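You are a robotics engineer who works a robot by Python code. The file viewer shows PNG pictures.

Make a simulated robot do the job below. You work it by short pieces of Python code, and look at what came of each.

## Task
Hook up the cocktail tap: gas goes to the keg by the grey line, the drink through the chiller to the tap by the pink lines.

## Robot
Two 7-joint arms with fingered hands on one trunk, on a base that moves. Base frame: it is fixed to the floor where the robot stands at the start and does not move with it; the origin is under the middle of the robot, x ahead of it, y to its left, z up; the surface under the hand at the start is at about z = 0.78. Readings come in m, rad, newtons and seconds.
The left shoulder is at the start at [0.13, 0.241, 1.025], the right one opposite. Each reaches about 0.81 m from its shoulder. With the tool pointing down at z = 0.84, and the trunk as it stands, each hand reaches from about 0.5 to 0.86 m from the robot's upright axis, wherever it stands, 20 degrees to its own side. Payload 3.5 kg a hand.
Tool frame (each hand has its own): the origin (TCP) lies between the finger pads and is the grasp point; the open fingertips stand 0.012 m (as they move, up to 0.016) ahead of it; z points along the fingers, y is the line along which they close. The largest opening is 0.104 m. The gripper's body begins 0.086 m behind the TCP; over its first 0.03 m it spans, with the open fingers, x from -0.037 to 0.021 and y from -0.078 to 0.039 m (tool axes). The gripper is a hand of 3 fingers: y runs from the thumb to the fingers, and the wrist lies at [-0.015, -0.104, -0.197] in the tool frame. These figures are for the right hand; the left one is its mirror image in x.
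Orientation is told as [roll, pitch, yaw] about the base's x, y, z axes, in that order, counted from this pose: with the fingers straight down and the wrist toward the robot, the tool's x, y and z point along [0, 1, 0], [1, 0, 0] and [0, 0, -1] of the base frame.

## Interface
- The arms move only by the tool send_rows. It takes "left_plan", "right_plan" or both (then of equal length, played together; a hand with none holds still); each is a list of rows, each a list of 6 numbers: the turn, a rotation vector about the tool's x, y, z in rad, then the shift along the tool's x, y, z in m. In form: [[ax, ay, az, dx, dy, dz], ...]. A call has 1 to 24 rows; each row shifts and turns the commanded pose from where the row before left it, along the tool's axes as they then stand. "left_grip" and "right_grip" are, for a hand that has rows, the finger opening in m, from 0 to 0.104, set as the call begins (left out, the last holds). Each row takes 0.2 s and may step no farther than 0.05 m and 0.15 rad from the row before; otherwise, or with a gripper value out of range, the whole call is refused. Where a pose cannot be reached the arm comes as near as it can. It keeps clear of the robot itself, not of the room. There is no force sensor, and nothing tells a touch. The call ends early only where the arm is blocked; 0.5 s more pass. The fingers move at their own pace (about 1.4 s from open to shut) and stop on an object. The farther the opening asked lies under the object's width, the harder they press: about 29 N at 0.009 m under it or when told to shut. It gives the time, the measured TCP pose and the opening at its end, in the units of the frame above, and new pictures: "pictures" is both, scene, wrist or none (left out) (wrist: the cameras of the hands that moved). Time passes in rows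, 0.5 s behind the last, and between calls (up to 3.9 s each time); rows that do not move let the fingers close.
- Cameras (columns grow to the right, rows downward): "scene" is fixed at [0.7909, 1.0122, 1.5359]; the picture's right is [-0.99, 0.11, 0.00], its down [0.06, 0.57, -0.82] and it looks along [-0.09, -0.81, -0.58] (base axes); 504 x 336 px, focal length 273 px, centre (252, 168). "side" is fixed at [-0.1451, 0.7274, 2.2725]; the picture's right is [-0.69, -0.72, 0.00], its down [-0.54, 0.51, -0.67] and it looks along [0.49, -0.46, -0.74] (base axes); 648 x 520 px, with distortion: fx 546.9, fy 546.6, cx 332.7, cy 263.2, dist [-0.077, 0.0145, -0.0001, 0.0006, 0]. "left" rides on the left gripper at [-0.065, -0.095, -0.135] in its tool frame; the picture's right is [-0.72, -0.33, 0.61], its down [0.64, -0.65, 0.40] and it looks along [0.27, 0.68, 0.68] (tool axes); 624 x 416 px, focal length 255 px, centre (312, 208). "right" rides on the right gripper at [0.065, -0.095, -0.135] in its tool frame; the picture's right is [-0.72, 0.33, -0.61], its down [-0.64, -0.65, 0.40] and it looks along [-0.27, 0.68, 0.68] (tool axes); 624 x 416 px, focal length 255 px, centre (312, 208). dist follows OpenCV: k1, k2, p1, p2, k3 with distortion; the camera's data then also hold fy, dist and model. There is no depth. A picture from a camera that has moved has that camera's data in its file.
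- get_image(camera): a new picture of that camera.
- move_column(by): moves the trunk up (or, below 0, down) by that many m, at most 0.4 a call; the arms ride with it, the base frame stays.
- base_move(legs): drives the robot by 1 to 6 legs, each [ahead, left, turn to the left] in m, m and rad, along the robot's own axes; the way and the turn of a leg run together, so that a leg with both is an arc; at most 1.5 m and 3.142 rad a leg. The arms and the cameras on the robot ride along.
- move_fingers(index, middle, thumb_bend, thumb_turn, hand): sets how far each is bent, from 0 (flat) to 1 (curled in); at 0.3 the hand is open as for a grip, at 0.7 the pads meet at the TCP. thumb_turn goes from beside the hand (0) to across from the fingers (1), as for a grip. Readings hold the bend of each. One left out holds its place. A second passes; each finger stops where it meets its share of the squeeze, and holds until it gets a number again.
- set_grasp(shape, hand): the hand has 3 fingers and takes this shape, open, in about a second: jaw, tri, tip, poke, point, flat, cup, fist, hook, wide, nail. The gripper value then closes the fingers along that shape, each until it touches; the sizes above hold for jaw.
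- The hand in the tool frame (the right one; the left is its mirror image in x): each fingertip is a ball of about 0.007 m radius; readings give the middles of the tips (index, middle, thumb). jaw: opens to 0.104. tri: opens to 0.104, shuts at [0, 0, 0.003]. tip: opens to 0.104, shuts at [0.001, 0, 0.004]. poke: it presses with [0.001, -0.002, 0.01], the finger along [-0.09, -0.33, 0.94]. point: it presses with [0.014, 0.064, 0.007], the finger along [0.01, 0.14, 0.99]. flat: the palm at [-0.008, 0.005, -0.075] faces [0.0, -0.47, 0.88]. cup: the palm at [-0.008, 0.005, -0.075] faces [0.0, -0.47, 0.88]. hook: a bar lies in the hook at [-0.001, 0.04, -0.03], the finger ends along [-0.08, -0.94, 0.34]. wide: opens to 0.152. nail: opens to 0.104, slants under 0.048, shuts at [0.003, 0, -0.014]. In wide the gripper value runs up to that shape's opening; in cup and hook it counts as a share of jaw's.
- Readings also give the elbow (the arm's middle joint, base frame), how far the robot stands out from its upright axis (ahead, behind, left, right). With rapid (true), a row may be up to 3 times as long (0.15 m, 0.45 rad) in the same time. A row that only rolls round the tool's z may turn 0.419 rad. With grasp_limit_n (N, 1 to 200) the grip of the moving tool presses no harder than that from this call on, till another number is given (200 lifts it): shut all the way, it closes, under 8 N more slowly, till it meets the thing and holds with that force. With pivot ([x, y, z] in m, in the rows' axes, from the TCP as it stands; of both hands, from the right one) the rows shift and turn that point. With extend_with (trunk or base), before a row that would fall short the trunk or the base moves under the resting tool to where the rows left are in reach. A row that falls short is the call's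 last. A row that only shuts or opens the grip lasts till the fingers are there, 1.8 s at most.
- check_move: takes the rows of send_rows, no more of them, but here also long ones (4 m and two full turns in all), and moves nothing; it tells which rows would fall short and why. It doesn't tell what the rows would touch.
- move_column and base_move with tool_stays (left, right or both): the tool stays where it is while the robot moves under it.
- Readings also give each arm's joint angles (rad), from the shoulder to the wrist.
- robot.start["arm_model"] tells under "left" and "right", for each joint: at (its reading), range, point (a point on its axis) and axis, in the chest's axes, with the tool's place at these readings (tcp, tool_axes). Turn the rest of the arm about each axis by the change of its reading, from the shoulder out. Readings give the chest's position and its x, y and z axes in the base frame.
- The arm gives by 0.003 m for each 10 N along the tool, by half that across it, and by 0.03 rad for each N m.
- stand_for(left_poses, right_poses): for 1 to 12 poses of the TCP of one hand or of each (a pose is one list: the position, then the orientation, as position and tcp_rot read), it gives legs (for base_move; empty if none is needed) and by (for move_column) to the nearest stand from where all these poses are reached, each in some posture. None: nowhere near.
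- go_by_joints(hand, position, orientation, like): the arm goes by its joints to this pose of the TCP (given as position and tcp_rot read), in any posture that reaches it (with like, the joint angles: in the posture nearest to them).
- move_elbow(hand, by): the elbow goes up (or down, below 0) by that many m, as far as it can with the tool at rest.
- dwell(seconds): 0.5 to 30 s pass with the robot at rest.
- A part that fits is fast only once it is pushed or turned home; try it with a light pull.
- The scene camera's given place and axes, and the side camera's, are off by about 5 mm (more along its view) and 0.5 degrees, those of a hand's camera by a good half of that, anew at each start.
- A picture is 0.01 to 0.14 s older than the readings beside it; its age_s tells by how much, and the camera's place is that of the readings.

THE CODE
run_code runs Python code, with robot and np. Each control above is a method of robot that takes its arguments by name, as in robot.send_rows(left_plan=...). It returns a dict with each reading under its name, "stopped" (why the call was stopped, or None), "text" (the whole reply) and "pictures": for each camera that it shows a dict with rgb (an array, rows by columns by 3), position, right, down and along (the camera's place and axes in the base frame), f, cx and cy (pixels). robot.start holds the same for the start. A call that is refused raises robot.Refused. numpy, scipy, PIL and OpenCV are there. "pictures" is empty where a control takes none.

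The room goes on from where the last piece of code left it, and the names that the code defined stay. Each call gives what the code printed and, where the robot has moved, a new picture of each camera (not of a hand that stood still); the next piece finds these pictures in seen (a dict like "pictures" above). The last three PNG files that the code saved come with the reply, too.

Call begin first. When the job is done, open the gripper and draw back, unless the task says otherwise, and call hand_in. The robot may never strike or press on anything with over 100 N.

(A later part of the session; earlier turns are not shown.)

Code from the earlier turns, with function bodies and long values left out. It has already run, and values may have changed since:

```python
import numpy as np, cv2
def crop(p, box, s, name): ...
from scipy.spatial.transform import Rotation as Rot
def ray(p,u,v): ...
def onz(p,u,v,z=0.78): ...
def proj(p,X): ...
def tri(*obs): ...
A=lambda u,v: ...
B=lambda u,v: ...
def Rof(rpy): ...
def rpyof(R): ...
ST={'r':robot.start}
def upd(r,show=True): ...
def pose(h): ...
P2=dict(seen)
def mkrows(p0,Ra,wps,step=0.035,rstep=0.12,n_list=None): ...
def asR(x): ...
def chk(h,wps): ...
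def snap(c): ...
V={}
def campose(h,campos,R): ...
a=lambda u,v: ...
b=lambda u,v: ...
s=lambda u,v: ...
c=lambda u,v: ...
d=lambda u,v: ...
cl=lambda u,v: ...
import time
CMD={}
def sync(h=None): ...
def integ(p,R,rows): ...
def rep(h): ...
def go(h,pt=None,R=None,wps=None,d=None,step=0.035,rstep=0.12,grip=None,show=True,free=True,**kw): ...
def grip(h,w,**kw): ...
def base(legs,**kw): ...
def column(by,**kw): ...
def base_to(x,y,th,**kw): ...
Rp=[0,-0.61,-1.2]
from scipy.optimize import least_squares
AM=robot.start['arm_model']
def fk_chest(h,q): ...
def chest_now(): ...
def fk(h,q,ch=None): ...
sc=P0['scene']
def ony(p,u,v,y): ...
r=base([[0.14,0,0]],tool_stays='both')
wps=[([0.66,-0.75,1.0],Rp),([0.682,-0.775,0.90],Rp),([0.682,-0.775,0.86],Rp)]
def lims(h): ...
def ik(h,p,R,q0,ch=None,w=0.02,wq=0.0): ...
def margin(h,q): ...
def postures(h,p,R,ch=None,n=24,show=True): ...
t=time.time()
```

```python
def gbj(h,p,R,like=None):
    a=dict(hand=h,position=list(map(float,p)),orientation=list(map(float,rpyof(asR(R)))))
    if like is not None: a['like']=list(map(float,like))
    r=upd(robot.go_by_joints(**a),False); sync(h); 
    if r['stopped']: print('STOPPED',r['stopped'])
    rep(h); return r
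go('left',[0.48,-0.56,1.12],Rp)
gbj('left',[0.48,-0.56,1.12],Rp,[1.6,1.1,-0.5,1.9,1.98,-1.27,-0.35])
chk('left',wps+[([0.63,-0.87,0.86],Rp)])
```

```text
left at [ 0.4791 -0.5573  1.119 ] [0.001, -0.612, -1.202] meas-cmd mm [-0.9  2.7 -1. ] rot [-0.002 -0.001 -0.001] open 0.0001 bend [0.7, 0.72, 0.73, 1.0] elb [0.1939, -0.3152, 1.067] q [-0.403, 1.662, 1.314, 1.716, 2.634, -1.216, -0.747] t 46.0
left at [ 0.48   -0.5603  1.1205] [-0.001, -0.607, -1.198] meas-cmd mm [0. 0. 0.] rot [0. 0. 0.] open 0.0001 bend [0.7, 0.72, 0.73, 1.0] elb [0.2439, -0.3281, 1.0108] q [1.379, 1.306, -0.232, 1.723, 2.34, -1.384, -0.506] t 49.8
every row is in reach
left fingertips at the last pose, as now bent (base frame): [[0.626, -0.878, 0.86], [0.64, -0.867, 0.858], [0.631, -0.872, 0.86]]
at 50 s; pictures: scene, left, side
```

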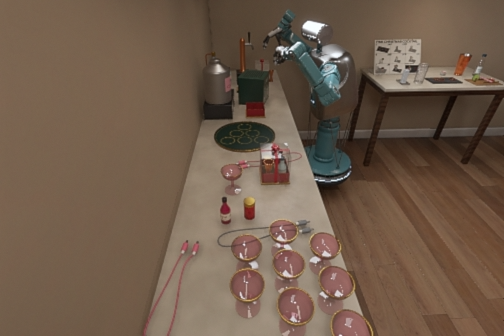

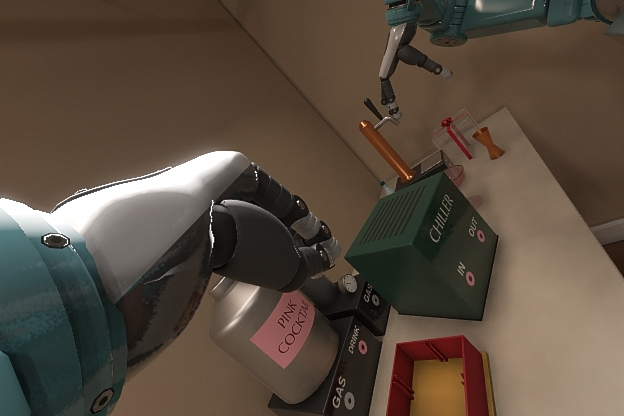

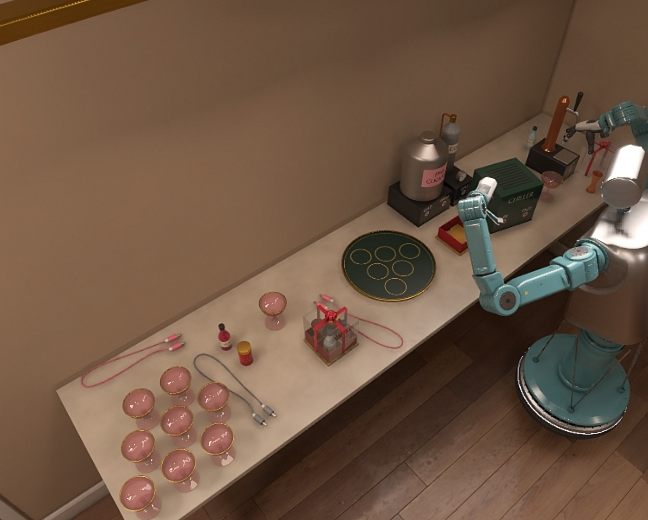

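```python
go('left',wps=wps[:1])
go('left',wps=wps[1:2])
print(fk('left',ST['r']['left_joint angles'])[2])
```

```text
left at [ 0.6584 -0.7485  0.999 ] [-0.003, -0.607, -1.198] meas-cmd mm [-1.6  1.5 -1. ] rot [0.002 0.003 0.   ] open 0.0001 bend [0.7, 0.72, 0.73, 1.0] elb [0.3869, -0.4571, 0.9557] q [1.499, 0.66, -0.649, 1.445, 1.806, -1.1, -0.588] t 52.1
left at [ 0.6814 -0.7765  0.8991] [0.006, -0.613, -1.206] meas-cmd mm [-0.6 -1.5 -0.9] rot [-0.001 -0.006 -0.003] open 0.0001 bend [0.7, 0.72, 0.73, 1.0] elb [0.3803, -0.4752, 0.9093] q [1.335, 0.576, -0.686, 1.365, 1.782, -0.97, -0.791] t 53.3
[[ 0.135  -0.6782  1.027 ]
 [ 0.1389 -0.6113  1.027 ]
 [ 0.2065 -0.5658  0.9875]
 [ 0.3832 -0.4763  0.9093]
 [ 0.4719 -0.4994  0.9284]
 [ 0.624  -0.5858  1.0007]
 [ 0.643  -0.6345  0.9839]]
at 53 s; pictures: scene, left, side
```

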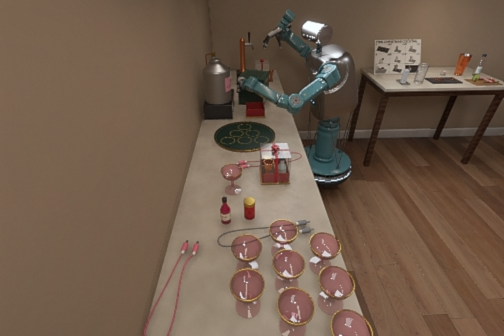

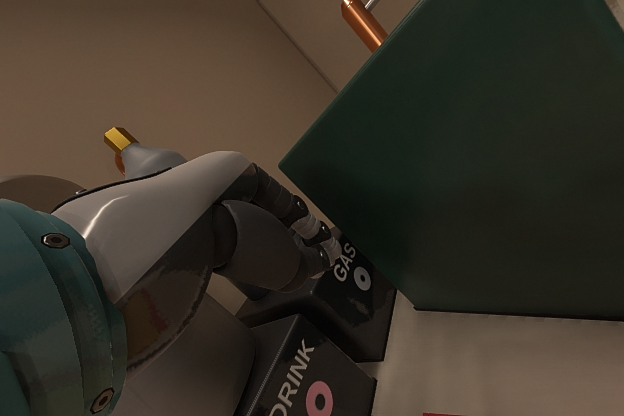

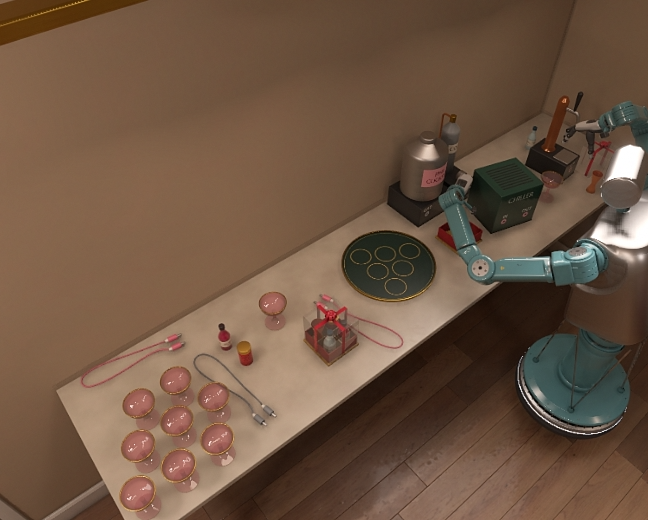

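```python
r=upd(robot.move_elbow(hand='left',by=0.06),False); rep('left')
go('left',[0.678,-0.780,0.86],Rp)
nL=np.array([0.349,0.937,0]); dL=-0.5345
ref=snap('right')
def pinkblob(p,u,v,rad=14):
    im=p['rgb'].astype(float); u=int(round(u));v=int(round(v))
    w=im[v-rad:v+rad+1,u-rad:u+rad+1]
    m=np.clip(w[...,0]-w[...,1]-15,0,None)
    yy,xx=np.mgrid[-rad:rad+1,-rad:rad+1]
    return np.array([u+(m*xx).sum()/m.sum(),v+(m*yy).sum()/m.sum()])
i0=pinkblob(ref,44,167);o0=pinkblob(ref,105,228);print(i0,o0)
for i in range(16):
    go('left',d=-nL*0.002,show=False,free=False)
    pm,Rm=pose('left');cp,cR=CMD['left']
    im=snap('right');di=pinkblob(im,*i0)-i0;do=pinkblob(im,*o0)-o0
    e=(pm-cp)@nL
    print('dist cmd %.4f err %.4f'%(cp@nL-dL,e),np.round((pm-cp)*1000,1),np.round(Rot.from_matrix(Rm@cR.T).as_rotvec(),3),ST['r']['left_bend'],di,do)
    if e>0.004 or max(np.abs(di).max(),np.abs(do).max())>0.6 or ST['r']['stopped']: break
```

```text
left at [ 0.6816 -0.7766  0.8995] [0.008, -0.613, -1.204] meas-cmd mm [-0.2 -1.1 -0.2] rot [-0.    -0.005  0.001] open 0.0001 bend [0.7, 0.72, 0.73, 1.0] elb [0.3832, -0.4451, 0.9745] q [1.618, 0.737, -1.216, 1.368, 2.231, -0.705, -0.949] t 54.4
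left at [ 0.6788 -0.7803  0.8577] [0.006, -0.613, -1.204] meas-cmd mm [ 0.8 -0.3 -2.3] rot [-0.001 -0.006 -0.001] open 0.0001 bend [0.7, 0.72, 0.73, 1.0] elb [0.3779, -0.4462, 0.9475] q [1.51, 0.723, -1.183, 1.367, 2.222, -0.674, -1.026] t 55.1
[ 43.885  166.0123] [105.1233 227.6717]
dist cmd 0.0383 err 0.0006 [0.2 0.6 0.4] [-0.001 -0.004 -0.002] [0.7, 0.72, 0.73, 1.0] [-0.0347 -0.0514] [ 0.0246 -0.0003]
dist cmd 0.0363 err -0.0016 [ 0.2 -1.8  0.4] [-0.001 -0.004 -0.002] [0.7, 0.72, 0.73, 1.0] [0.0238 0.0418] [-0.1538 -0.1522]
dist cmd 0.0343 err -0.0018 [ 0.7 -2.2  1.7] [-0.001 -0.004 -0.002] [0.7, 0.72, 0.73, 1.0] [0.1039 0.0165] [ 0.0129 -0.0073]
dist cmd 0.0323 err -0.0012 [-0.4 -1.1  2.1] [-0.001 -0.004 -0.   ] [0.7, 0.72, 0.73, 1.0] [0.1274 0.0873] [-0.0578 -0.1043]
dist cmd 0.0303 err -0.0000 [ 2.1 -0.8  1.4] [-0.001 -0.004 -0.   ] [0.7, 0.72, 0.73, 1.0] [ 0.0025 -0.0072] [-0.0723 -0.0805]
dist cmd 0.0283 err -0.0012 [ 0.7 -1.6  1.6] [-0.001 -0.004 -0.   ] [0.7, 0.72, 0.73, 1.0] [0.0222 0.0098] [-0.1088 -0.0102]
dist cmd 0.0263 err -0.0008 [ 1.7 -1.5  0.8] [-0.001 -0.004 -0.002] [0.7, 0.72, 0.73, 1.0] [ 0.0694 -0.0844] [0.1057 0.0579]
dist cmd 0.0243 err -0.0001 [ 2.  -0.8  0.6] [-0.001 -0.004 -0.   ] [0.7, 0.72, 0.73, 1.0] [0.1766 0.0745] [0.0323 0.0243]
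dist cmd 0.0223 err -0.0002 [ 2.1 -1.   2.3] [-0.001 -0.004 -0.002] [0.7, 0.72, 0.73, 1.0] [ 0.0078 -0.0073] [-0.1732 -0.0772]
dist cmd 0.0203 err 0.0010 [2.7 0.  2.5] [-0.001 -0.004 -0.002] [0.7, 0.72, 0.73, 1.0] [0.13   0.0911] [-0.0485 -0.0182]
dist cmd 0.0183 err 0.0005 [ 2.6 -0.5  1.7] [-0.001 -0.004 -0.002] [0.7, 0.72, 0.73, 1.0] [ 0.0496 -0.0327] [-0.0665 -0.1064]
dist cmd 0.0163 err -0.0001 [ 1.  -0.5  1.7] [-0.001 -0.004 -0.   ] [0.7, 0.72, 0.73, 1.0] [ 0.0285 -0.0544] [-0.1655 -0.159 ]
dist cmd 0.0143 err 0.0015 [1.5 1.1 1.8] [-0.    -0.005  0.002] [0.7, 0.72, 0.73, 1.0] [0.2047 0.1656] [0.0082 0.0475]
dist cmd 0.0123 err 0.0042 [3.4 3.2 2. ] [ 0.    -0.006  0.003] [0.71, 0.72, 0.73, 1.0] [0.4474 0.341 ] [0.3844 0.379 ]
at 63 s; pictures: scene, left, side
```

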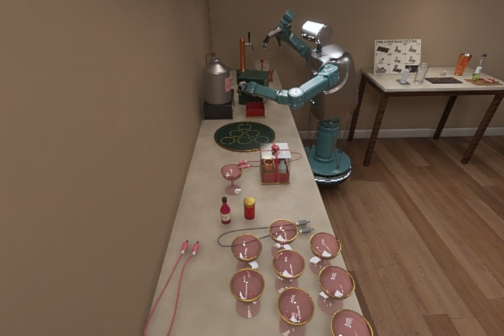

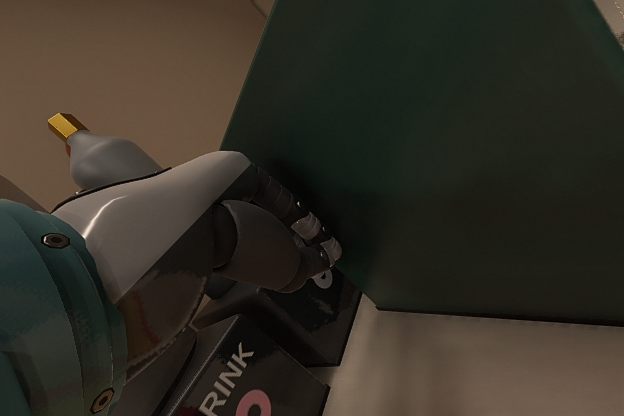

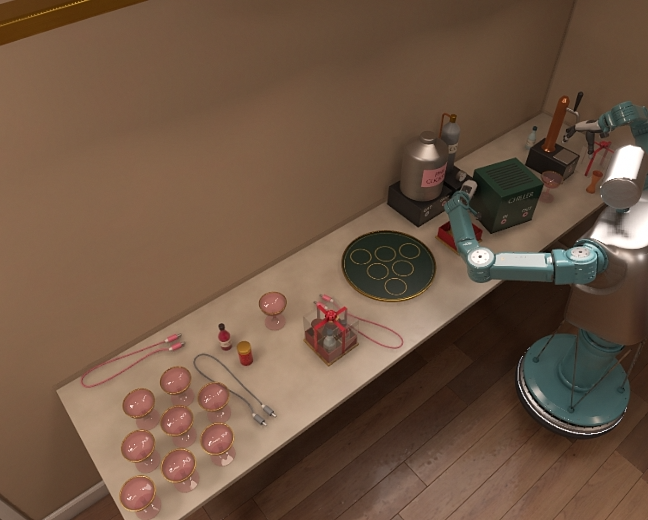

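```python
def shift(p0,p1,u,v,rad=16):
    g0=cv2.cvtColor(p0['rgb'],cv2.COLOR_RGB2GRAY);g1=cv2.cvtColor(p1['rgb'],cv2.COLOR_RGB2GRAY)
    pt=np.array([[[u,v]]],np.float32)
    q,st,er=cv2.calcOpticalFlowPyrLK(g0,g1,pt,None,winSize=(2*rad+1,2*rad+1),maxLevel=2)
    return np.round((q-pt)[0,0],2)
def mon():
    im=snap('right')
    return dict(IN=shift(ref,im,44,160),OUT=shift(ref,im,105,222),top=shift(ref,im,218,140),rack=shift(ref,im,262,215),jig=shift(ref,im,318,394),co2=shift(ref,im,226,17))
print(mon())
for i in range(3):
    go('left',d=-nL*0.0015,show=False,free=False)
    pm,Rm=pose('left');cp,cR=CMD['left']
    e=(pm-cp)@nL
    m=mon()
    print('dist cmd %.4f err %.4f'%(cp@nL-dL,e),np.round((pm-cp)*1000,1),np.round(Rot.from_matrix(Rm@cR.T).as_rotvec(),3),ST['r']['left_bend'],m)
    if e>0.0065 or ST['r']['stopped']: break
```

```text
{'IN': array([0.38, 0.26], dtype=float32), 'OUT': array([0.37, 0.32], dtype=float32), 'top': array([-0.24, -0.35], dtype=float32), 'rack': array([0.05, 0.15], dtype=float32), 'jig': array([0.26, 0.46], dtype=float32), 'co2': array([0.37, 0.38], dtype=float32)}
dist cmd 0.0108 err 0.0057 [3.7 4.7 2.2] [ 0.002 -0.005  0.004] [0.7, 0.72, 0.73, 1.0] {'IN': array([0.6 , 0.33], dtype=float32), 'OUT': array([0.55, 0.37], dtype=float32), 'top': array([0.22, 0.07], dtype=float32), 'rack': array([0.17, 0.25], dtype=float32), 'jig': array([0.27, 0.43], dtype=float32), 'co2': array([0.51, 0.47], dtype=float32)}
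dist cmd 0.0093 err 0.0072 [4.1 6.1 2.2] [-0.    -0.008  0.006] [0.7, 0.72, 0.73, 1.0] {'IN': array([0.73, 0.49], dtype=float32), 'OUT': array([0.69, 0.53], dtype=float32), 'top': array([0.39, 0.3 ], dtype=float32), 'rack': array([0.28, 0.38], dtype=float32), 'jig': array([0.37, 0.54], dtype=float32), 'co2': array([0.62, 0.6 ], dtype=float32)}
at 63 s; pictures: scene, side
```

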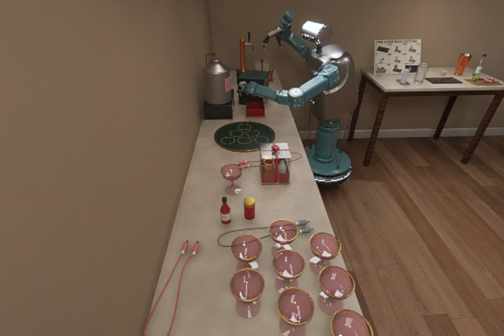

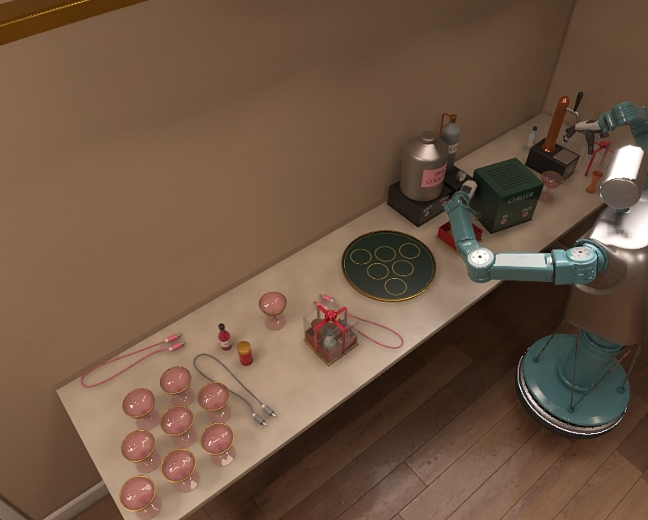

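```python
go('left',d=nL*0.035,free=False)
W=[]
W.append(snap('left'))
go('left',[0.66,-0.76,0.90],[0,-0.61,-1.0])
W.append(snap('left'))
go('left',[0.68,-0.74,0.93],[0,-0.3,-1.1])
W.append(snap('left'))
def gain(p,g=2.0):
    return np.clip((p['rgb']/255.)**0.7*255*g/1.6,0,255).astype(np.uint8)
for i,w in enumerate(W): crop(gain(w),(260,130,560,416),4,'abc'[i]+'.png')
```

```text
left at [ 0.6817 -0.779   0.863 ] [0.008, -0.613, -1.207] meas-cmd mm [ 2.1 -2.7  3.7] rot [-0.    -0.005 -0.002] open 0.0001 bend [0.7, 0.72, 0.73, 1.0] elb [0.383, -0.4507, 0.9527] q [1.524, 0.717, -1.182, 1.34, 2.236, -0.696, -1.037] t 64.1
left at [ 0.6605 -0.761   0.9029] [0.002, -0.61, -1.002] meas-cmd mm [ 0.5 -1.   2.9] rot [ 0.001 -0.001 -0.001] open 0.0001 bend [0.7, 0.72, 0.73, 1.0] elb [0.3538, -0.402, 0.9985] q [1.742, 0.92, -1.449, 1.684, 1.97, -0.382, -0.511] t 65.0
left at [ 0.6801 -0.7385  0.9305] [-0.003, -0.302, -1.098] meas-cmd mm [0.1 1.5 0.5] rot [-0.003  0.002  0.001] open 0.0001 bend [0.7, 0.72, 0.73, 1.0] elb [0.3888, -0.4438, 1.0412] q [1.934, 0.747, -1.45, 1.36, 2.026, -0.883, -0.555] t 66.0
at 66 s; pictures: scene, left, side, a.png, b.png, c.png
```

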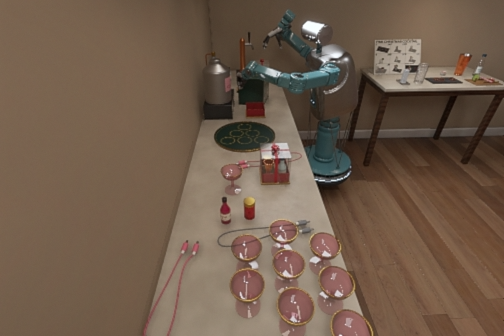

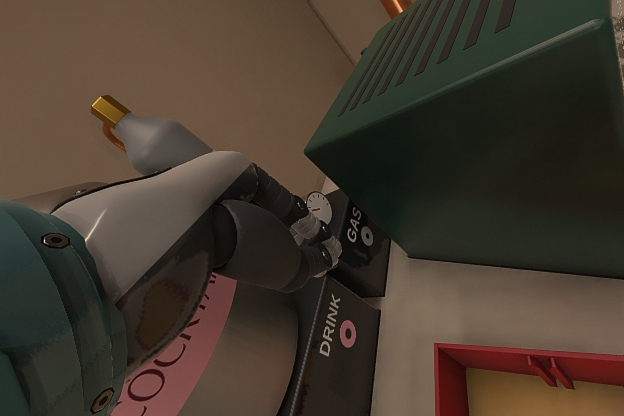

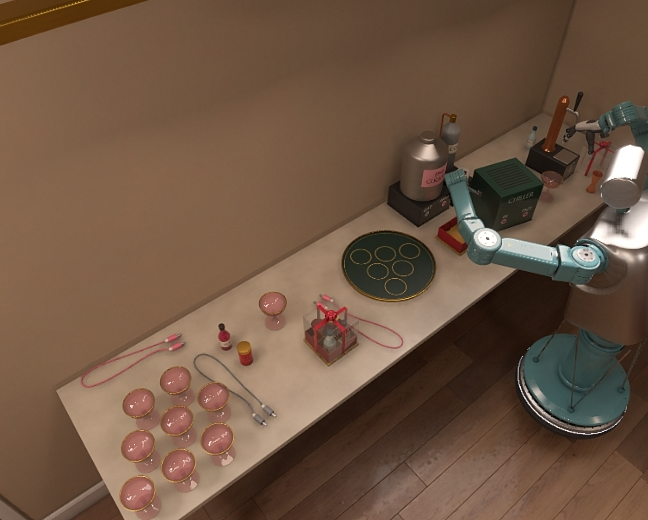

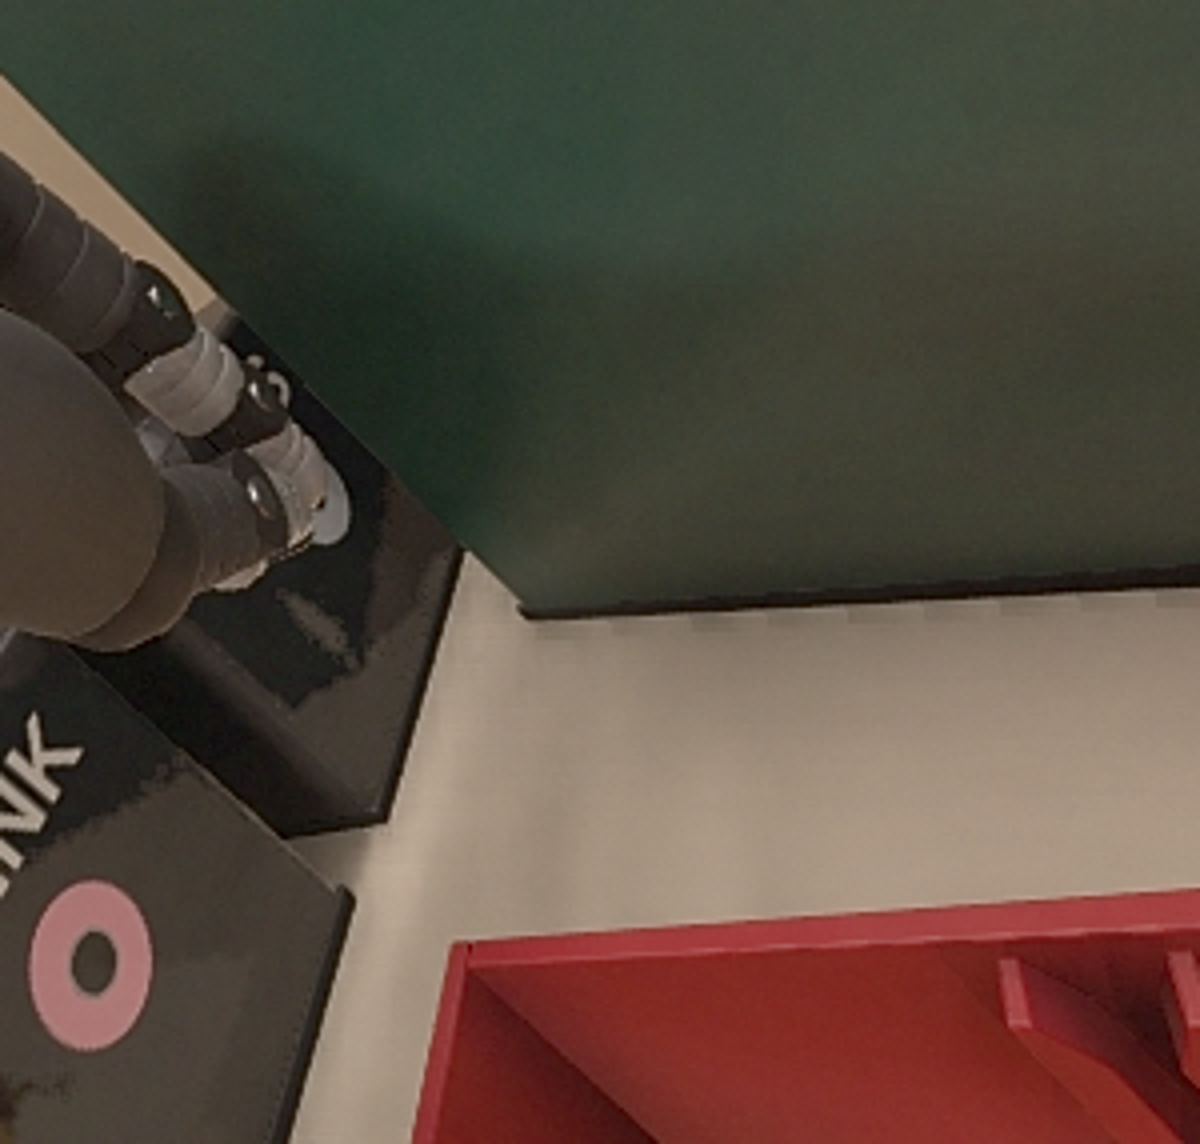

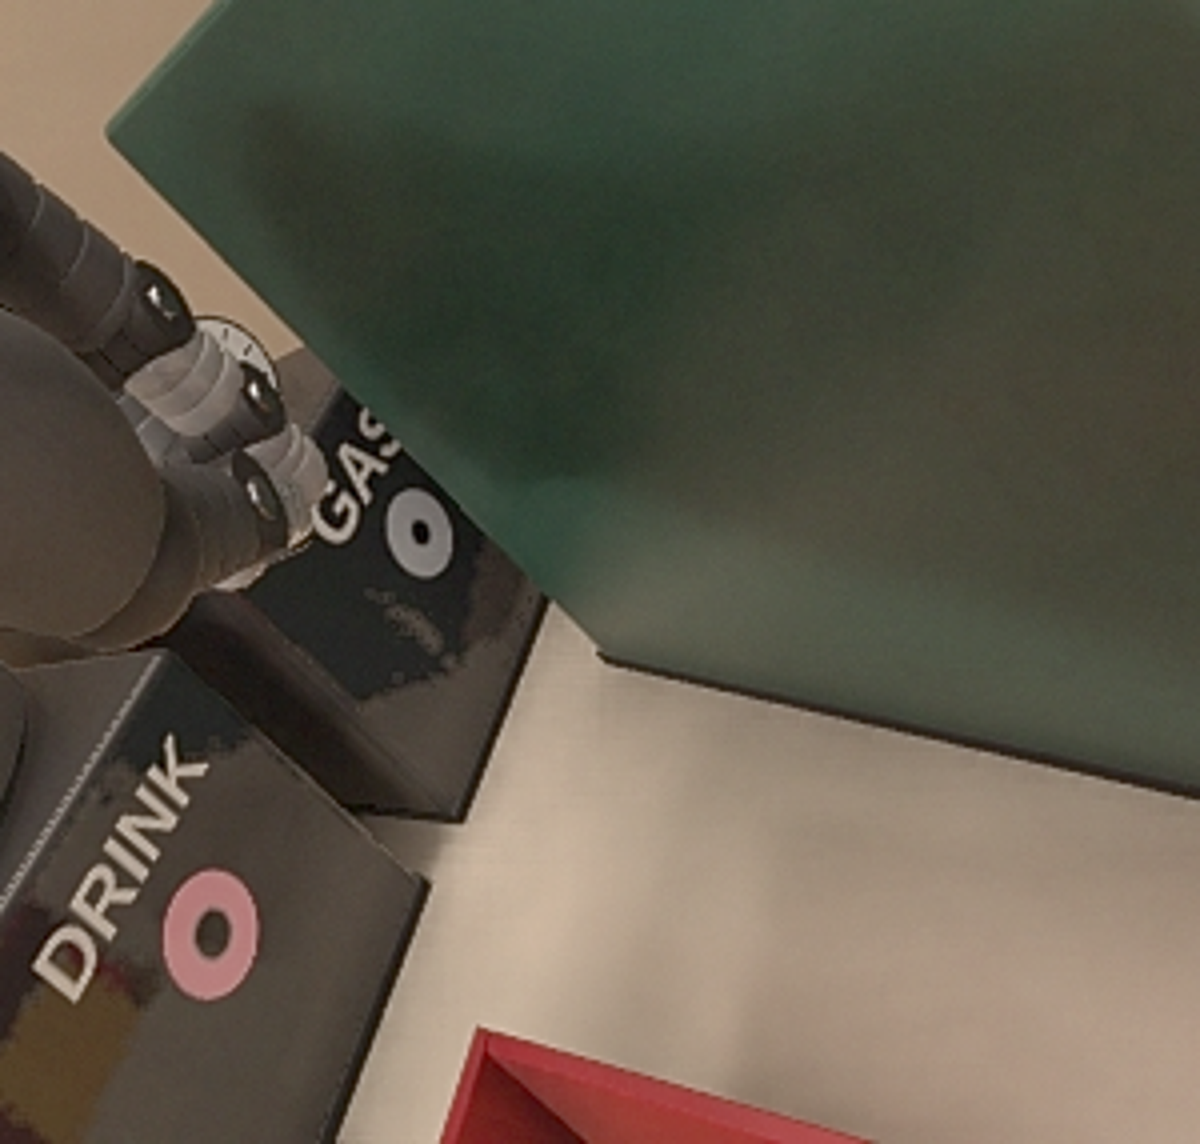

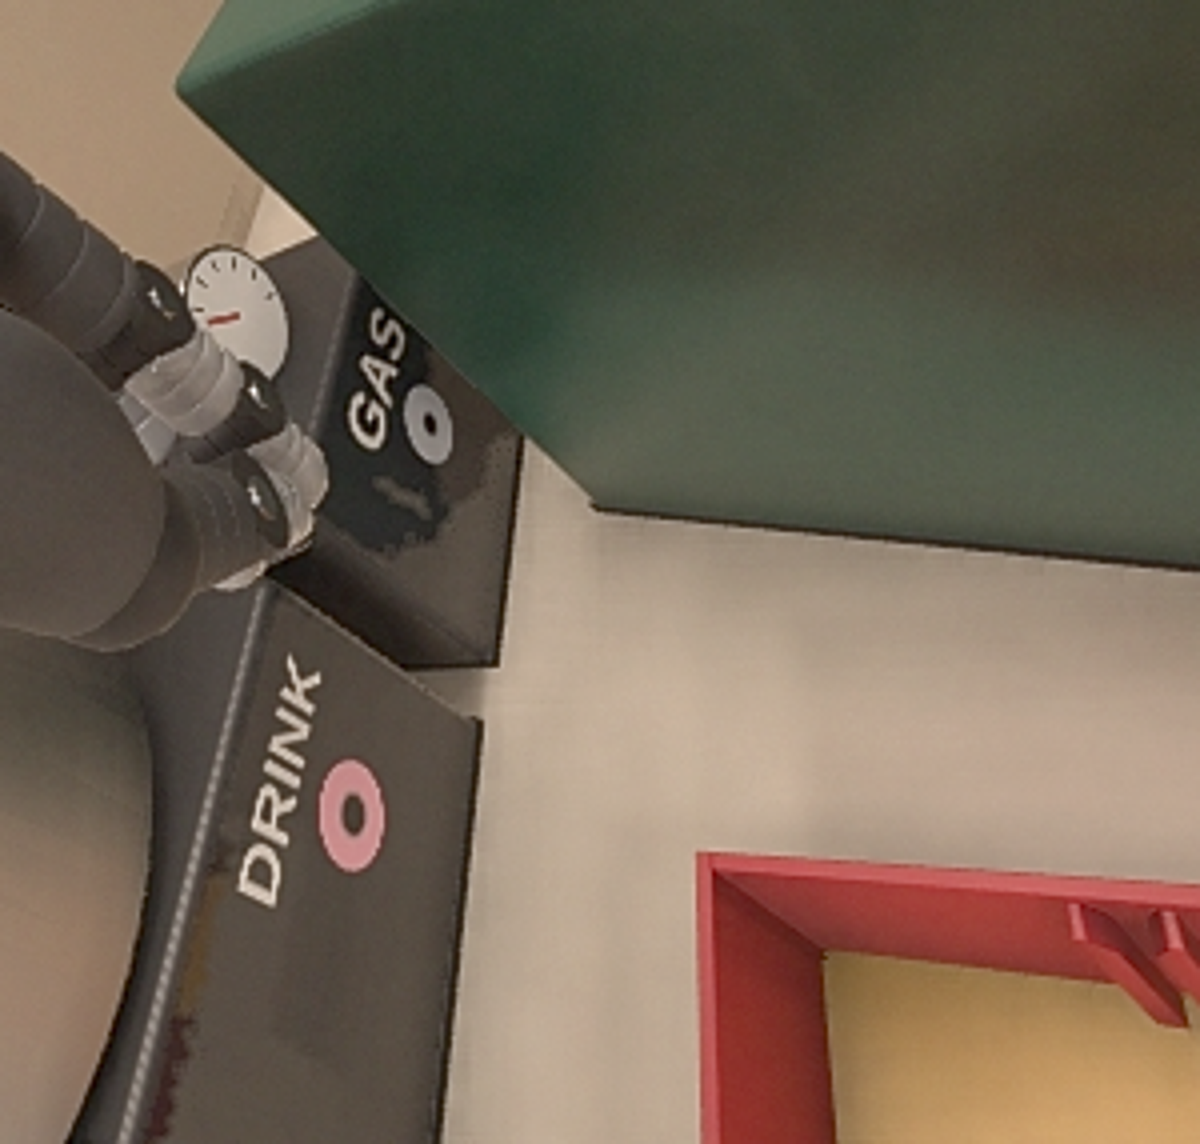

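```python
w=lambda i,u,v:(W[i],260+u/4,130+v/4)
pts3=dict(
gas=[w(1,420,533),w(2,430,424),b(696,579),a(714,435),cl(434,304)],
gas_fl=[w(0,387,823),w(1,465,822),w(2,499,667),b(571,620),a(610,433)],
keg_fr=[w(0,354,900),w(1,430,883),w(2,483,719),b(536,621),a(586,420)],
chil_bl=[w(0,524,619),w(1,605,661),w(2,594,511),b(671,656),a(665,496)],
kegD=[w(0,93,964),w(1,211,933),w(2,353,815),a(543,358),b(449,606),cl(290,429)],
blt=[w(1,105,132),w(2,175,92),a(825,370),b(820,529)],
box=[w(0,455,942),w(1,479,1028),w(2,697,852),a(493,480),b(490,793)])
for k,o in pts3.items():
    n=sum(1 for x in o if any(x[0] is y for y in W))
    print(k,*tri(*o), '|', tri(*o[:n])[0])
def edge(o1,o2,z=0.778):
    p=onz(*o1,z);q=onz(*o2,z);d_=q-p
    return p[:2],q[:2],round(np.degrees(np.arctan2(d_[1],d_[0])),1)
print('gas',edge(w(0,387,823),w(0,466,552)),edge(w(1,465,822),w(1,550,600)),edge(w(2,499,667),w(2,525,440)),edge(b(571,620),b(735,598)))
print('keg',edge(w(0,291,1140),w(0,354,900)),edge(w(1,333,1140),w(1,430,883)),edge(w(2,444,1140),w(2,483,719)),edge(b(19,703),b(536,621)))
print('chil',edge(w(0,1200,589),w(0,524,619)),edge(w(1,1200,802),w(1,605,661)),edge(w(2,1200,573),w(2,594,511)),edge(b(674,996),b(671,656)))
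```

```text
gas [ 0.7191 -0.8349  0.8296] [0.0038, 0.0017, 0.0024, 0.001, 0.0029] | [ 0.7212 -0.8408  0.8263]
gas_fl [ 0.7267 -0.7845  0.778 ] [0.0012, 0.0034, 0.0008, 0.0034, 0.0019] | [ 0.7267 -0.7867  0.7771]
keg_fr [ 0.7304 -0.7678  0.779 ] [0.0008, 0.0031, 0.0018, 0.0035, 0.0023] | [ 0.732  -0.771   0.7768]
chil_bl [ 0.6918 -0.8264  0.782 ] [0.0003, 0.003, 0.001, 0.0025, 0.0015] | [ 0.6947 -0.8315  0.7779]
kegD [ 0.7333 -0.7252  0.8277] [0.0023, 0.0039, 0.002, 0.003, 0.0035, 0.002] | [ 0.7335 -0.7281  0.8267]
blt [ 0.6925 -0.8308  0.9638] [0.002, 0.0006, 0.001, 0.0011] | [ 0.6911 -0.8307  0.9639]
box [ 0.6475 -0.7146  0.8344] [0.0015, 0.0031, 0.0013, 0.0029, 0.0031] | [ 0.6492 -0.7177  0.8319]
gas (array([ 0.7266, -0.7859]), array([ 0.7189, -0.8661]), np.float64(-95.4)) (array([ 0.7251, -0.7875]), array([ 0.7191, -0.8581]), np.float64(-94.8)) (array([ 0.726, -0.785]), array([ 0.7187, -0.864 ]), np.float64(-95.3)) (array([ 0.7288, -0.7818]), array([ 0.7183, -0.8769]), np.float64(-96.3))
keg (array([ 0.7332, -0.7264]), array([ 0.7313, -0.7694]), np.float64(-92.4)) (array([ 0.7342, -0.7142]), array([ 0.7303, -0.7712]), np.float64(-93.9)) (array([ 0.7366, -0.6732]), array([ 0.7308, -0.7701]), np.float64(-93.5)) (array([ 0.747 , -0.5835]), array([ 0.7326, -0.7651]), np.float64(-94.5))
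chil (array([ 0.5802, -0.789 ]), array([ 0.6956, -0.8318]), np.float64(-20.4)) (array([ 0.5784, -0.7897]), array([ 0.6938, -0.8325]), np.float64(-20.3)) (array([ 0.5692, -0.7843]), array([ 0.6949, -0.8302]), np.float64(-20.0)) (array([ 0.5249, -0.7652]), array([ 0.6943, -0.8262]), np.float64(-19.8))
at 66 s; pictures: none, as the robot has not moved
```

```python
p0=np.array([0.678,-0.823,0.94])+nL*0.028
go('left',p0,Rp)
for k in range(3):
    go('left',d=[0,0,0.002],show=False);go('left',d=[0,0,-0.002],show=False)
ref=snap('right')
def mon():
    im=snap('right')
    return {k:tuple(map(float,shift(ref,im,*uv))) for k,uv in dict(IN=(44,160),OUT=(105,222),topbr=(255,150),topfr=(151,205),rack=(262,215),jig=(318,394),co2=(226,17)).items()}
for i in range(14):
    go('left',d=-nL*0.002,show=False,free=False)
    pm,Rm=pose('left');cp,cR=CMD['left']
    e=(pm-cp)@nL
    m=mon()
    print('cmd %.4f meas %.4f err %.4f'%(cp@nL-dL,pm@nL-dL,e),np.round(Rot.from_matrix(Rm@cR.T).as_rotvec(),3),ST['r']['left_bend'],{k:(round(a_,1),round(b_,1)) for k,(a_,b_) in m.items()})
    if e>0.0075 or ST['r']['stopped'] or np.hypot(*(np.array(m['topbr'])-m['rack']))>1.0: break
```

```text
left at [ 0.6864 -0.7976  0.9427] [-0.002, -0.609, -1.195] meas-cmd mm [-1.4 -0.8  2.7] rot [0.    0.002 0.004] open 0.0001 bend [0.7, 0.72, 0.73, 1.0] elb [0.3934, -0.4542, 1.0008] q [1.737, 0.688, -1.271, 1.34, 2.22, -0.709, -0.843] t 67.0
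cmd 0.0259 meas 0.0258 err -0.0000 [-0.001  0.     0.002] [0.7, 0.72, 0.73, 1.0] {'IN': (-0.2, -0.3), 'OUT': (0.0, -0.0), 'topbr': (0.5, 0.0), 'topfr': (-0.3, -0.3), 'rack': (0.3, 0.2), 'jig': (-0.3, -0.6), 'co2': (-0.1, -0.2)}
cmd 0.0239 meas 0.0235 err -0.0004 [0.004 0.002 0.   ] [0.7, 0.72, 0.73, 1.0] {'IN': (-0.2, -0.2), 'OUT': (-0.1, -0.1), 'topbr': (0.3, -0.0), 'topfr': (-0.2, -0.2), 'rack': (0.2, 0.1), 'jig': (-0.2, -0.4), 'co2': (-0.1, -0.2)}
cmd 0.0219 meas 0.0209 err -0.0010 [0.005 0.001 0.001] [0.7, 0.72, 0.73, 1.0] {'IN': (0.1, 0.1), 'OUT': (-0.0, -0.0), 'topbr': (-0.1, -0.0), 'topfr': (-0.0, -0.0), 'rack': (-0.1, -0.1), 'jig': (-0.0, -0.1), 'co2': (-0.0, 0.1)}
cmd 0.0199 meas 0.0205 err 0.0006 [0.005 0.001 0.001] [0.7, 0.72, 0.73, 1.0] {'IN': (0.1, 0.0), 'OUT': (0.1, -0.0), 'topbr': (0.0, 0.0), 'topfr': (0.0, -0.0), 'rack': (0.0, -0.0), 'jig': (-0.1, -0.1), 'co2': (0.0, 0.1)}
cmd 0.0179 meas 0.0181 err 0.0002 [0.004 0.002 0.   ] [0.7, 0.72, 0.73, 1.0] {'IN': (-0.1, -0.1), 'OUT': (-0.1, -0.1), 'topbr': (0.1, -0.0), 'topfr': (-0.2, -0.1), 'rack': (0.0, 0.0), 'jig': (-0.1, -0.2), 'co2': (-0.1, -0.1)}
cmd 0.0159 meas 0.0175 err 0.0017 [0.    0.001 0.004] [0.7, 0.72, 0.73, 1.0] {'IN': (0.1, 0.1), 'OUT': (0.1, 0.1), 'topbr': (0.1, 0.1), 'topfr': (0.1, 0.2), 'rack': (0.1, 0.1), 'jig': (0.1, 0.1), 'co2': (0.1, 0.1)}
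cmd 0.0139 meas 0.0165 err 0.0026 [0.    0.001 0.005] [0.7, 0.72, 0.73, 1.0] {'IN': (0.3, 0.1), 'OUT': (0.3, 0.3), 'topbr': (0.6, 0.3), 'topfr': (0.3, 0.3), 'rack': (0.3, 0.3), 'jig': (-0.0, -0.0), 'co2': (0.3, 0.2)}
cmd 0.0119 meas 0.0163 err 0.0044 [0.    0.001 0.005] [0.7, 0.72, 0.73, 1.0] {'IN': (0.4, 0.3), 'OUT': (0.4, 0.3), 'topbr': (0.4, 0.4), 'topfr': (0.5, 0.4), 'rack': (0.3, 0.3), 'jig': (0.1, 0.2), 'co2': (0.4, 0.3)}
cmd 0.0099 meas 0.0162 err 0.0063 [-0.001 -0.002  0.002] [0.7, 0.72, 0.73, 1.0] {'IN': (0.9, 0.6), 'OUT': (0.8, 0.5), 'topbr': (0.5, 0.6), 'topfr': (1.0, 0.8), 'rack': (0.4, 0.4), 'jig': (0.3, 0.5), 'co2': (0.7, 0.6)}
cmd 0.0079 meas 0.0158 err 0.0079 [-0.001 -0.002  0.005] [0.7, 0.72, 0.73, 1.0] {'IN': (-8.8, -10.0), 'OUT': (1.0, 0.6), 'topbr': (1.3, 0.8), 'topfr': (0.9, 0.7), 'rack': (0.8, 0.7), 'jig': (0.1, -0.1), 'co2': (0.8, 0.6)}
at 75 s; pictures: scene, left, side
```

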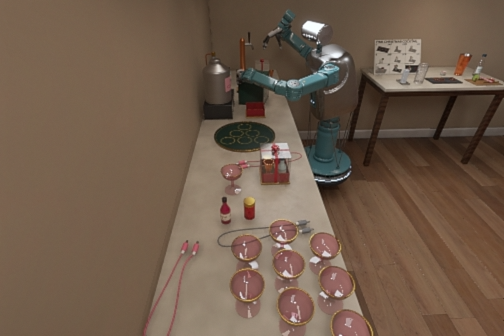

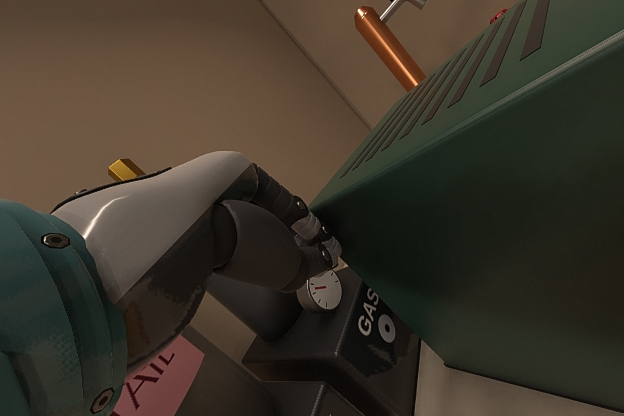

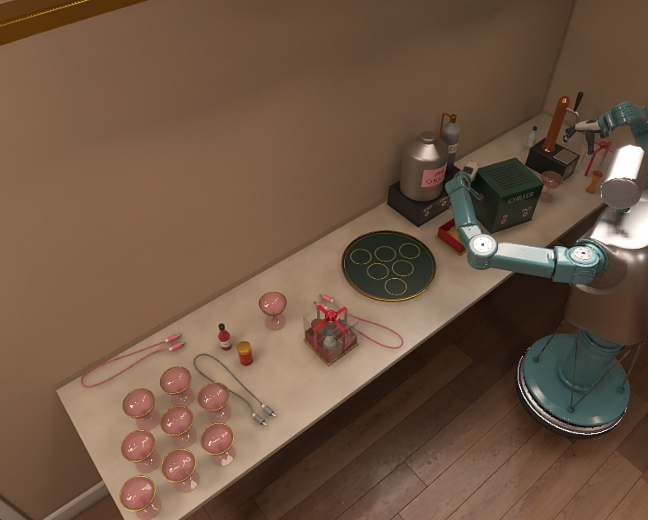

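```python
L1=[snap('left') for i in range(3)]; R1=[snap('right') for i in range(3)]
go('left',d=nL*0.007,free=False)
L0=[snap('left') for i in range(3)]; R0_=[snap('right') for i in range(3)]
go('left',d=nL*0.03,free=False)
def avg(L): 
    p=dict(L[0]); p['rgb']=np.mean([x['rgb'] for x in L],0).astype(np.uint8); return p
l1,l0=avg(L1),avg(L0)
for k,uv in dict(slot1=(524,57),slot2=(480,82),slot3=(450,103),slot4=(405,133),slot5=(362,162),chil_bl=(445,364),gauge=(321,290),GAS=(368,312),ring=(387,329),gasfl=(246,362),kegtop=(322,385),tap=(368,15),valve=(122,168),label=(160,375),wrist=(55,240),fingerpin=(301,206)).items():
    print(k,shift(l0,l1,*uv,rad=10))
print(l0['position'],l1['position'])
```

```text
left at [ 0.6849 -0.8082  0.9396] [-0.003, -0.608, -1.198] meas-cmd mm [ 1.7  0.9 -1. ] rot [ 0.002  0.    -0.002] open 0.0001 bend [0.7, 0.72, 0.73, 1.0] elb [0.3997, -0.4617, 0.9958] q [1.728, 0.668, -1.262, 1.342, 2.192, -0.7, -0.824] t 75.2
left at [ 0.6932 -0.7815  0.9387] [-0.003, -0.608, -1.2] meas-cmd mm [-0.5 -0.6 -1.9] rot [ 0.002  0.    -0.004] open 0.0001 bend [0.7, 0.72, 0.73, 1.0] elb [0.3953, -0.4563, 0.9918] q [1.702, 0.682, -1.206, 1.274, 2.227, -0.782, -0.901] t 75.9
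slot1 [0.24 0.31]
slot2 [0.15 0.34]
slot3 [-0.16  0.47]
slot4 [-0.22  0.44]
slot5 [-0.12  0.35]
chil_bl [0.38 0.54]
gauge [ 0.21 -0.07]
GAS [0.2  0.08]
ring [0.23 0.12]
gasfl [ 0.66 -0.77]
kegtop [-0.35 -0.24]
tap [ 1.47 -1.48]
valve [ 1.19 -0.19]
label [-0.07 -0.43]
wrist [-0. -0.]
fingerpin [0.02 0.11]
[ 0.5703 -0.6859  0.9949] [ 0.5684 -0.6879  0.9962]
at 76 s; pictures: scene, left, side
```

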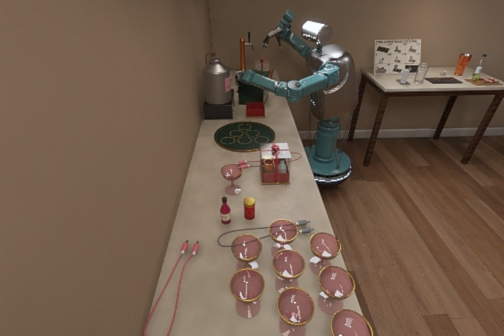

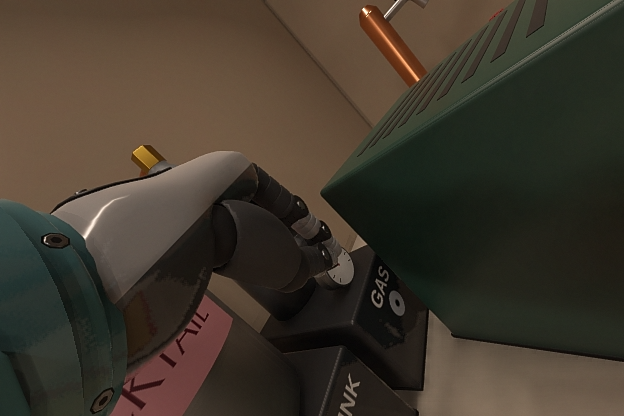

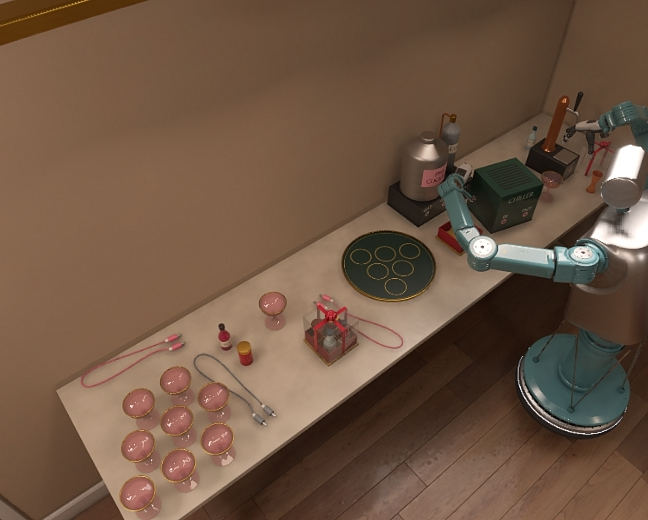

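```python
go('left',wps=[([0.66,-0.75,1.0],Rp),([0.56,-0.68,1.06],Rp)])
print('cap',tri((V['a'],364,53),(V['fl'],261,86),(W[2],108,108),s(334,190)))
print('kegcap',tri((V['e'],250,35),s(232,262),(P2['right'],389,107)))
V['h']=snap('left')
crop(gain(V['h']),(100,100,500,416),3,'a.png')
crop(gain(V['fl']),(200,40,460,300),4,'b.png')
```

```text
left at [ 0.5594 -0.6829  1.0595] [0.005, -0.611, -1.204] meas-cmd mm [-0.6 -2.9 -0.5] rot [ 0.001 -0.004 -0.001] open 0.0001 bend [0.7, 0.72, 0.73, 1.0] elb [0.2919, -0.3494, 1.0449] q [1.908, 1.182, -1.157, 1.792, 2.321, -0.89, -0.607] t 77.8
cap (array([ 0.8396, -0.8479,  1.1164]), [0.0063, 0.0026, 0.0034, 0.001])
kegcap (array([ 0.8318, -0.6847,  1.1162]), [0.0026, 0.0011, 0.0035])
at 78 s; pictures: scene, left, side, a.png, b.png
```

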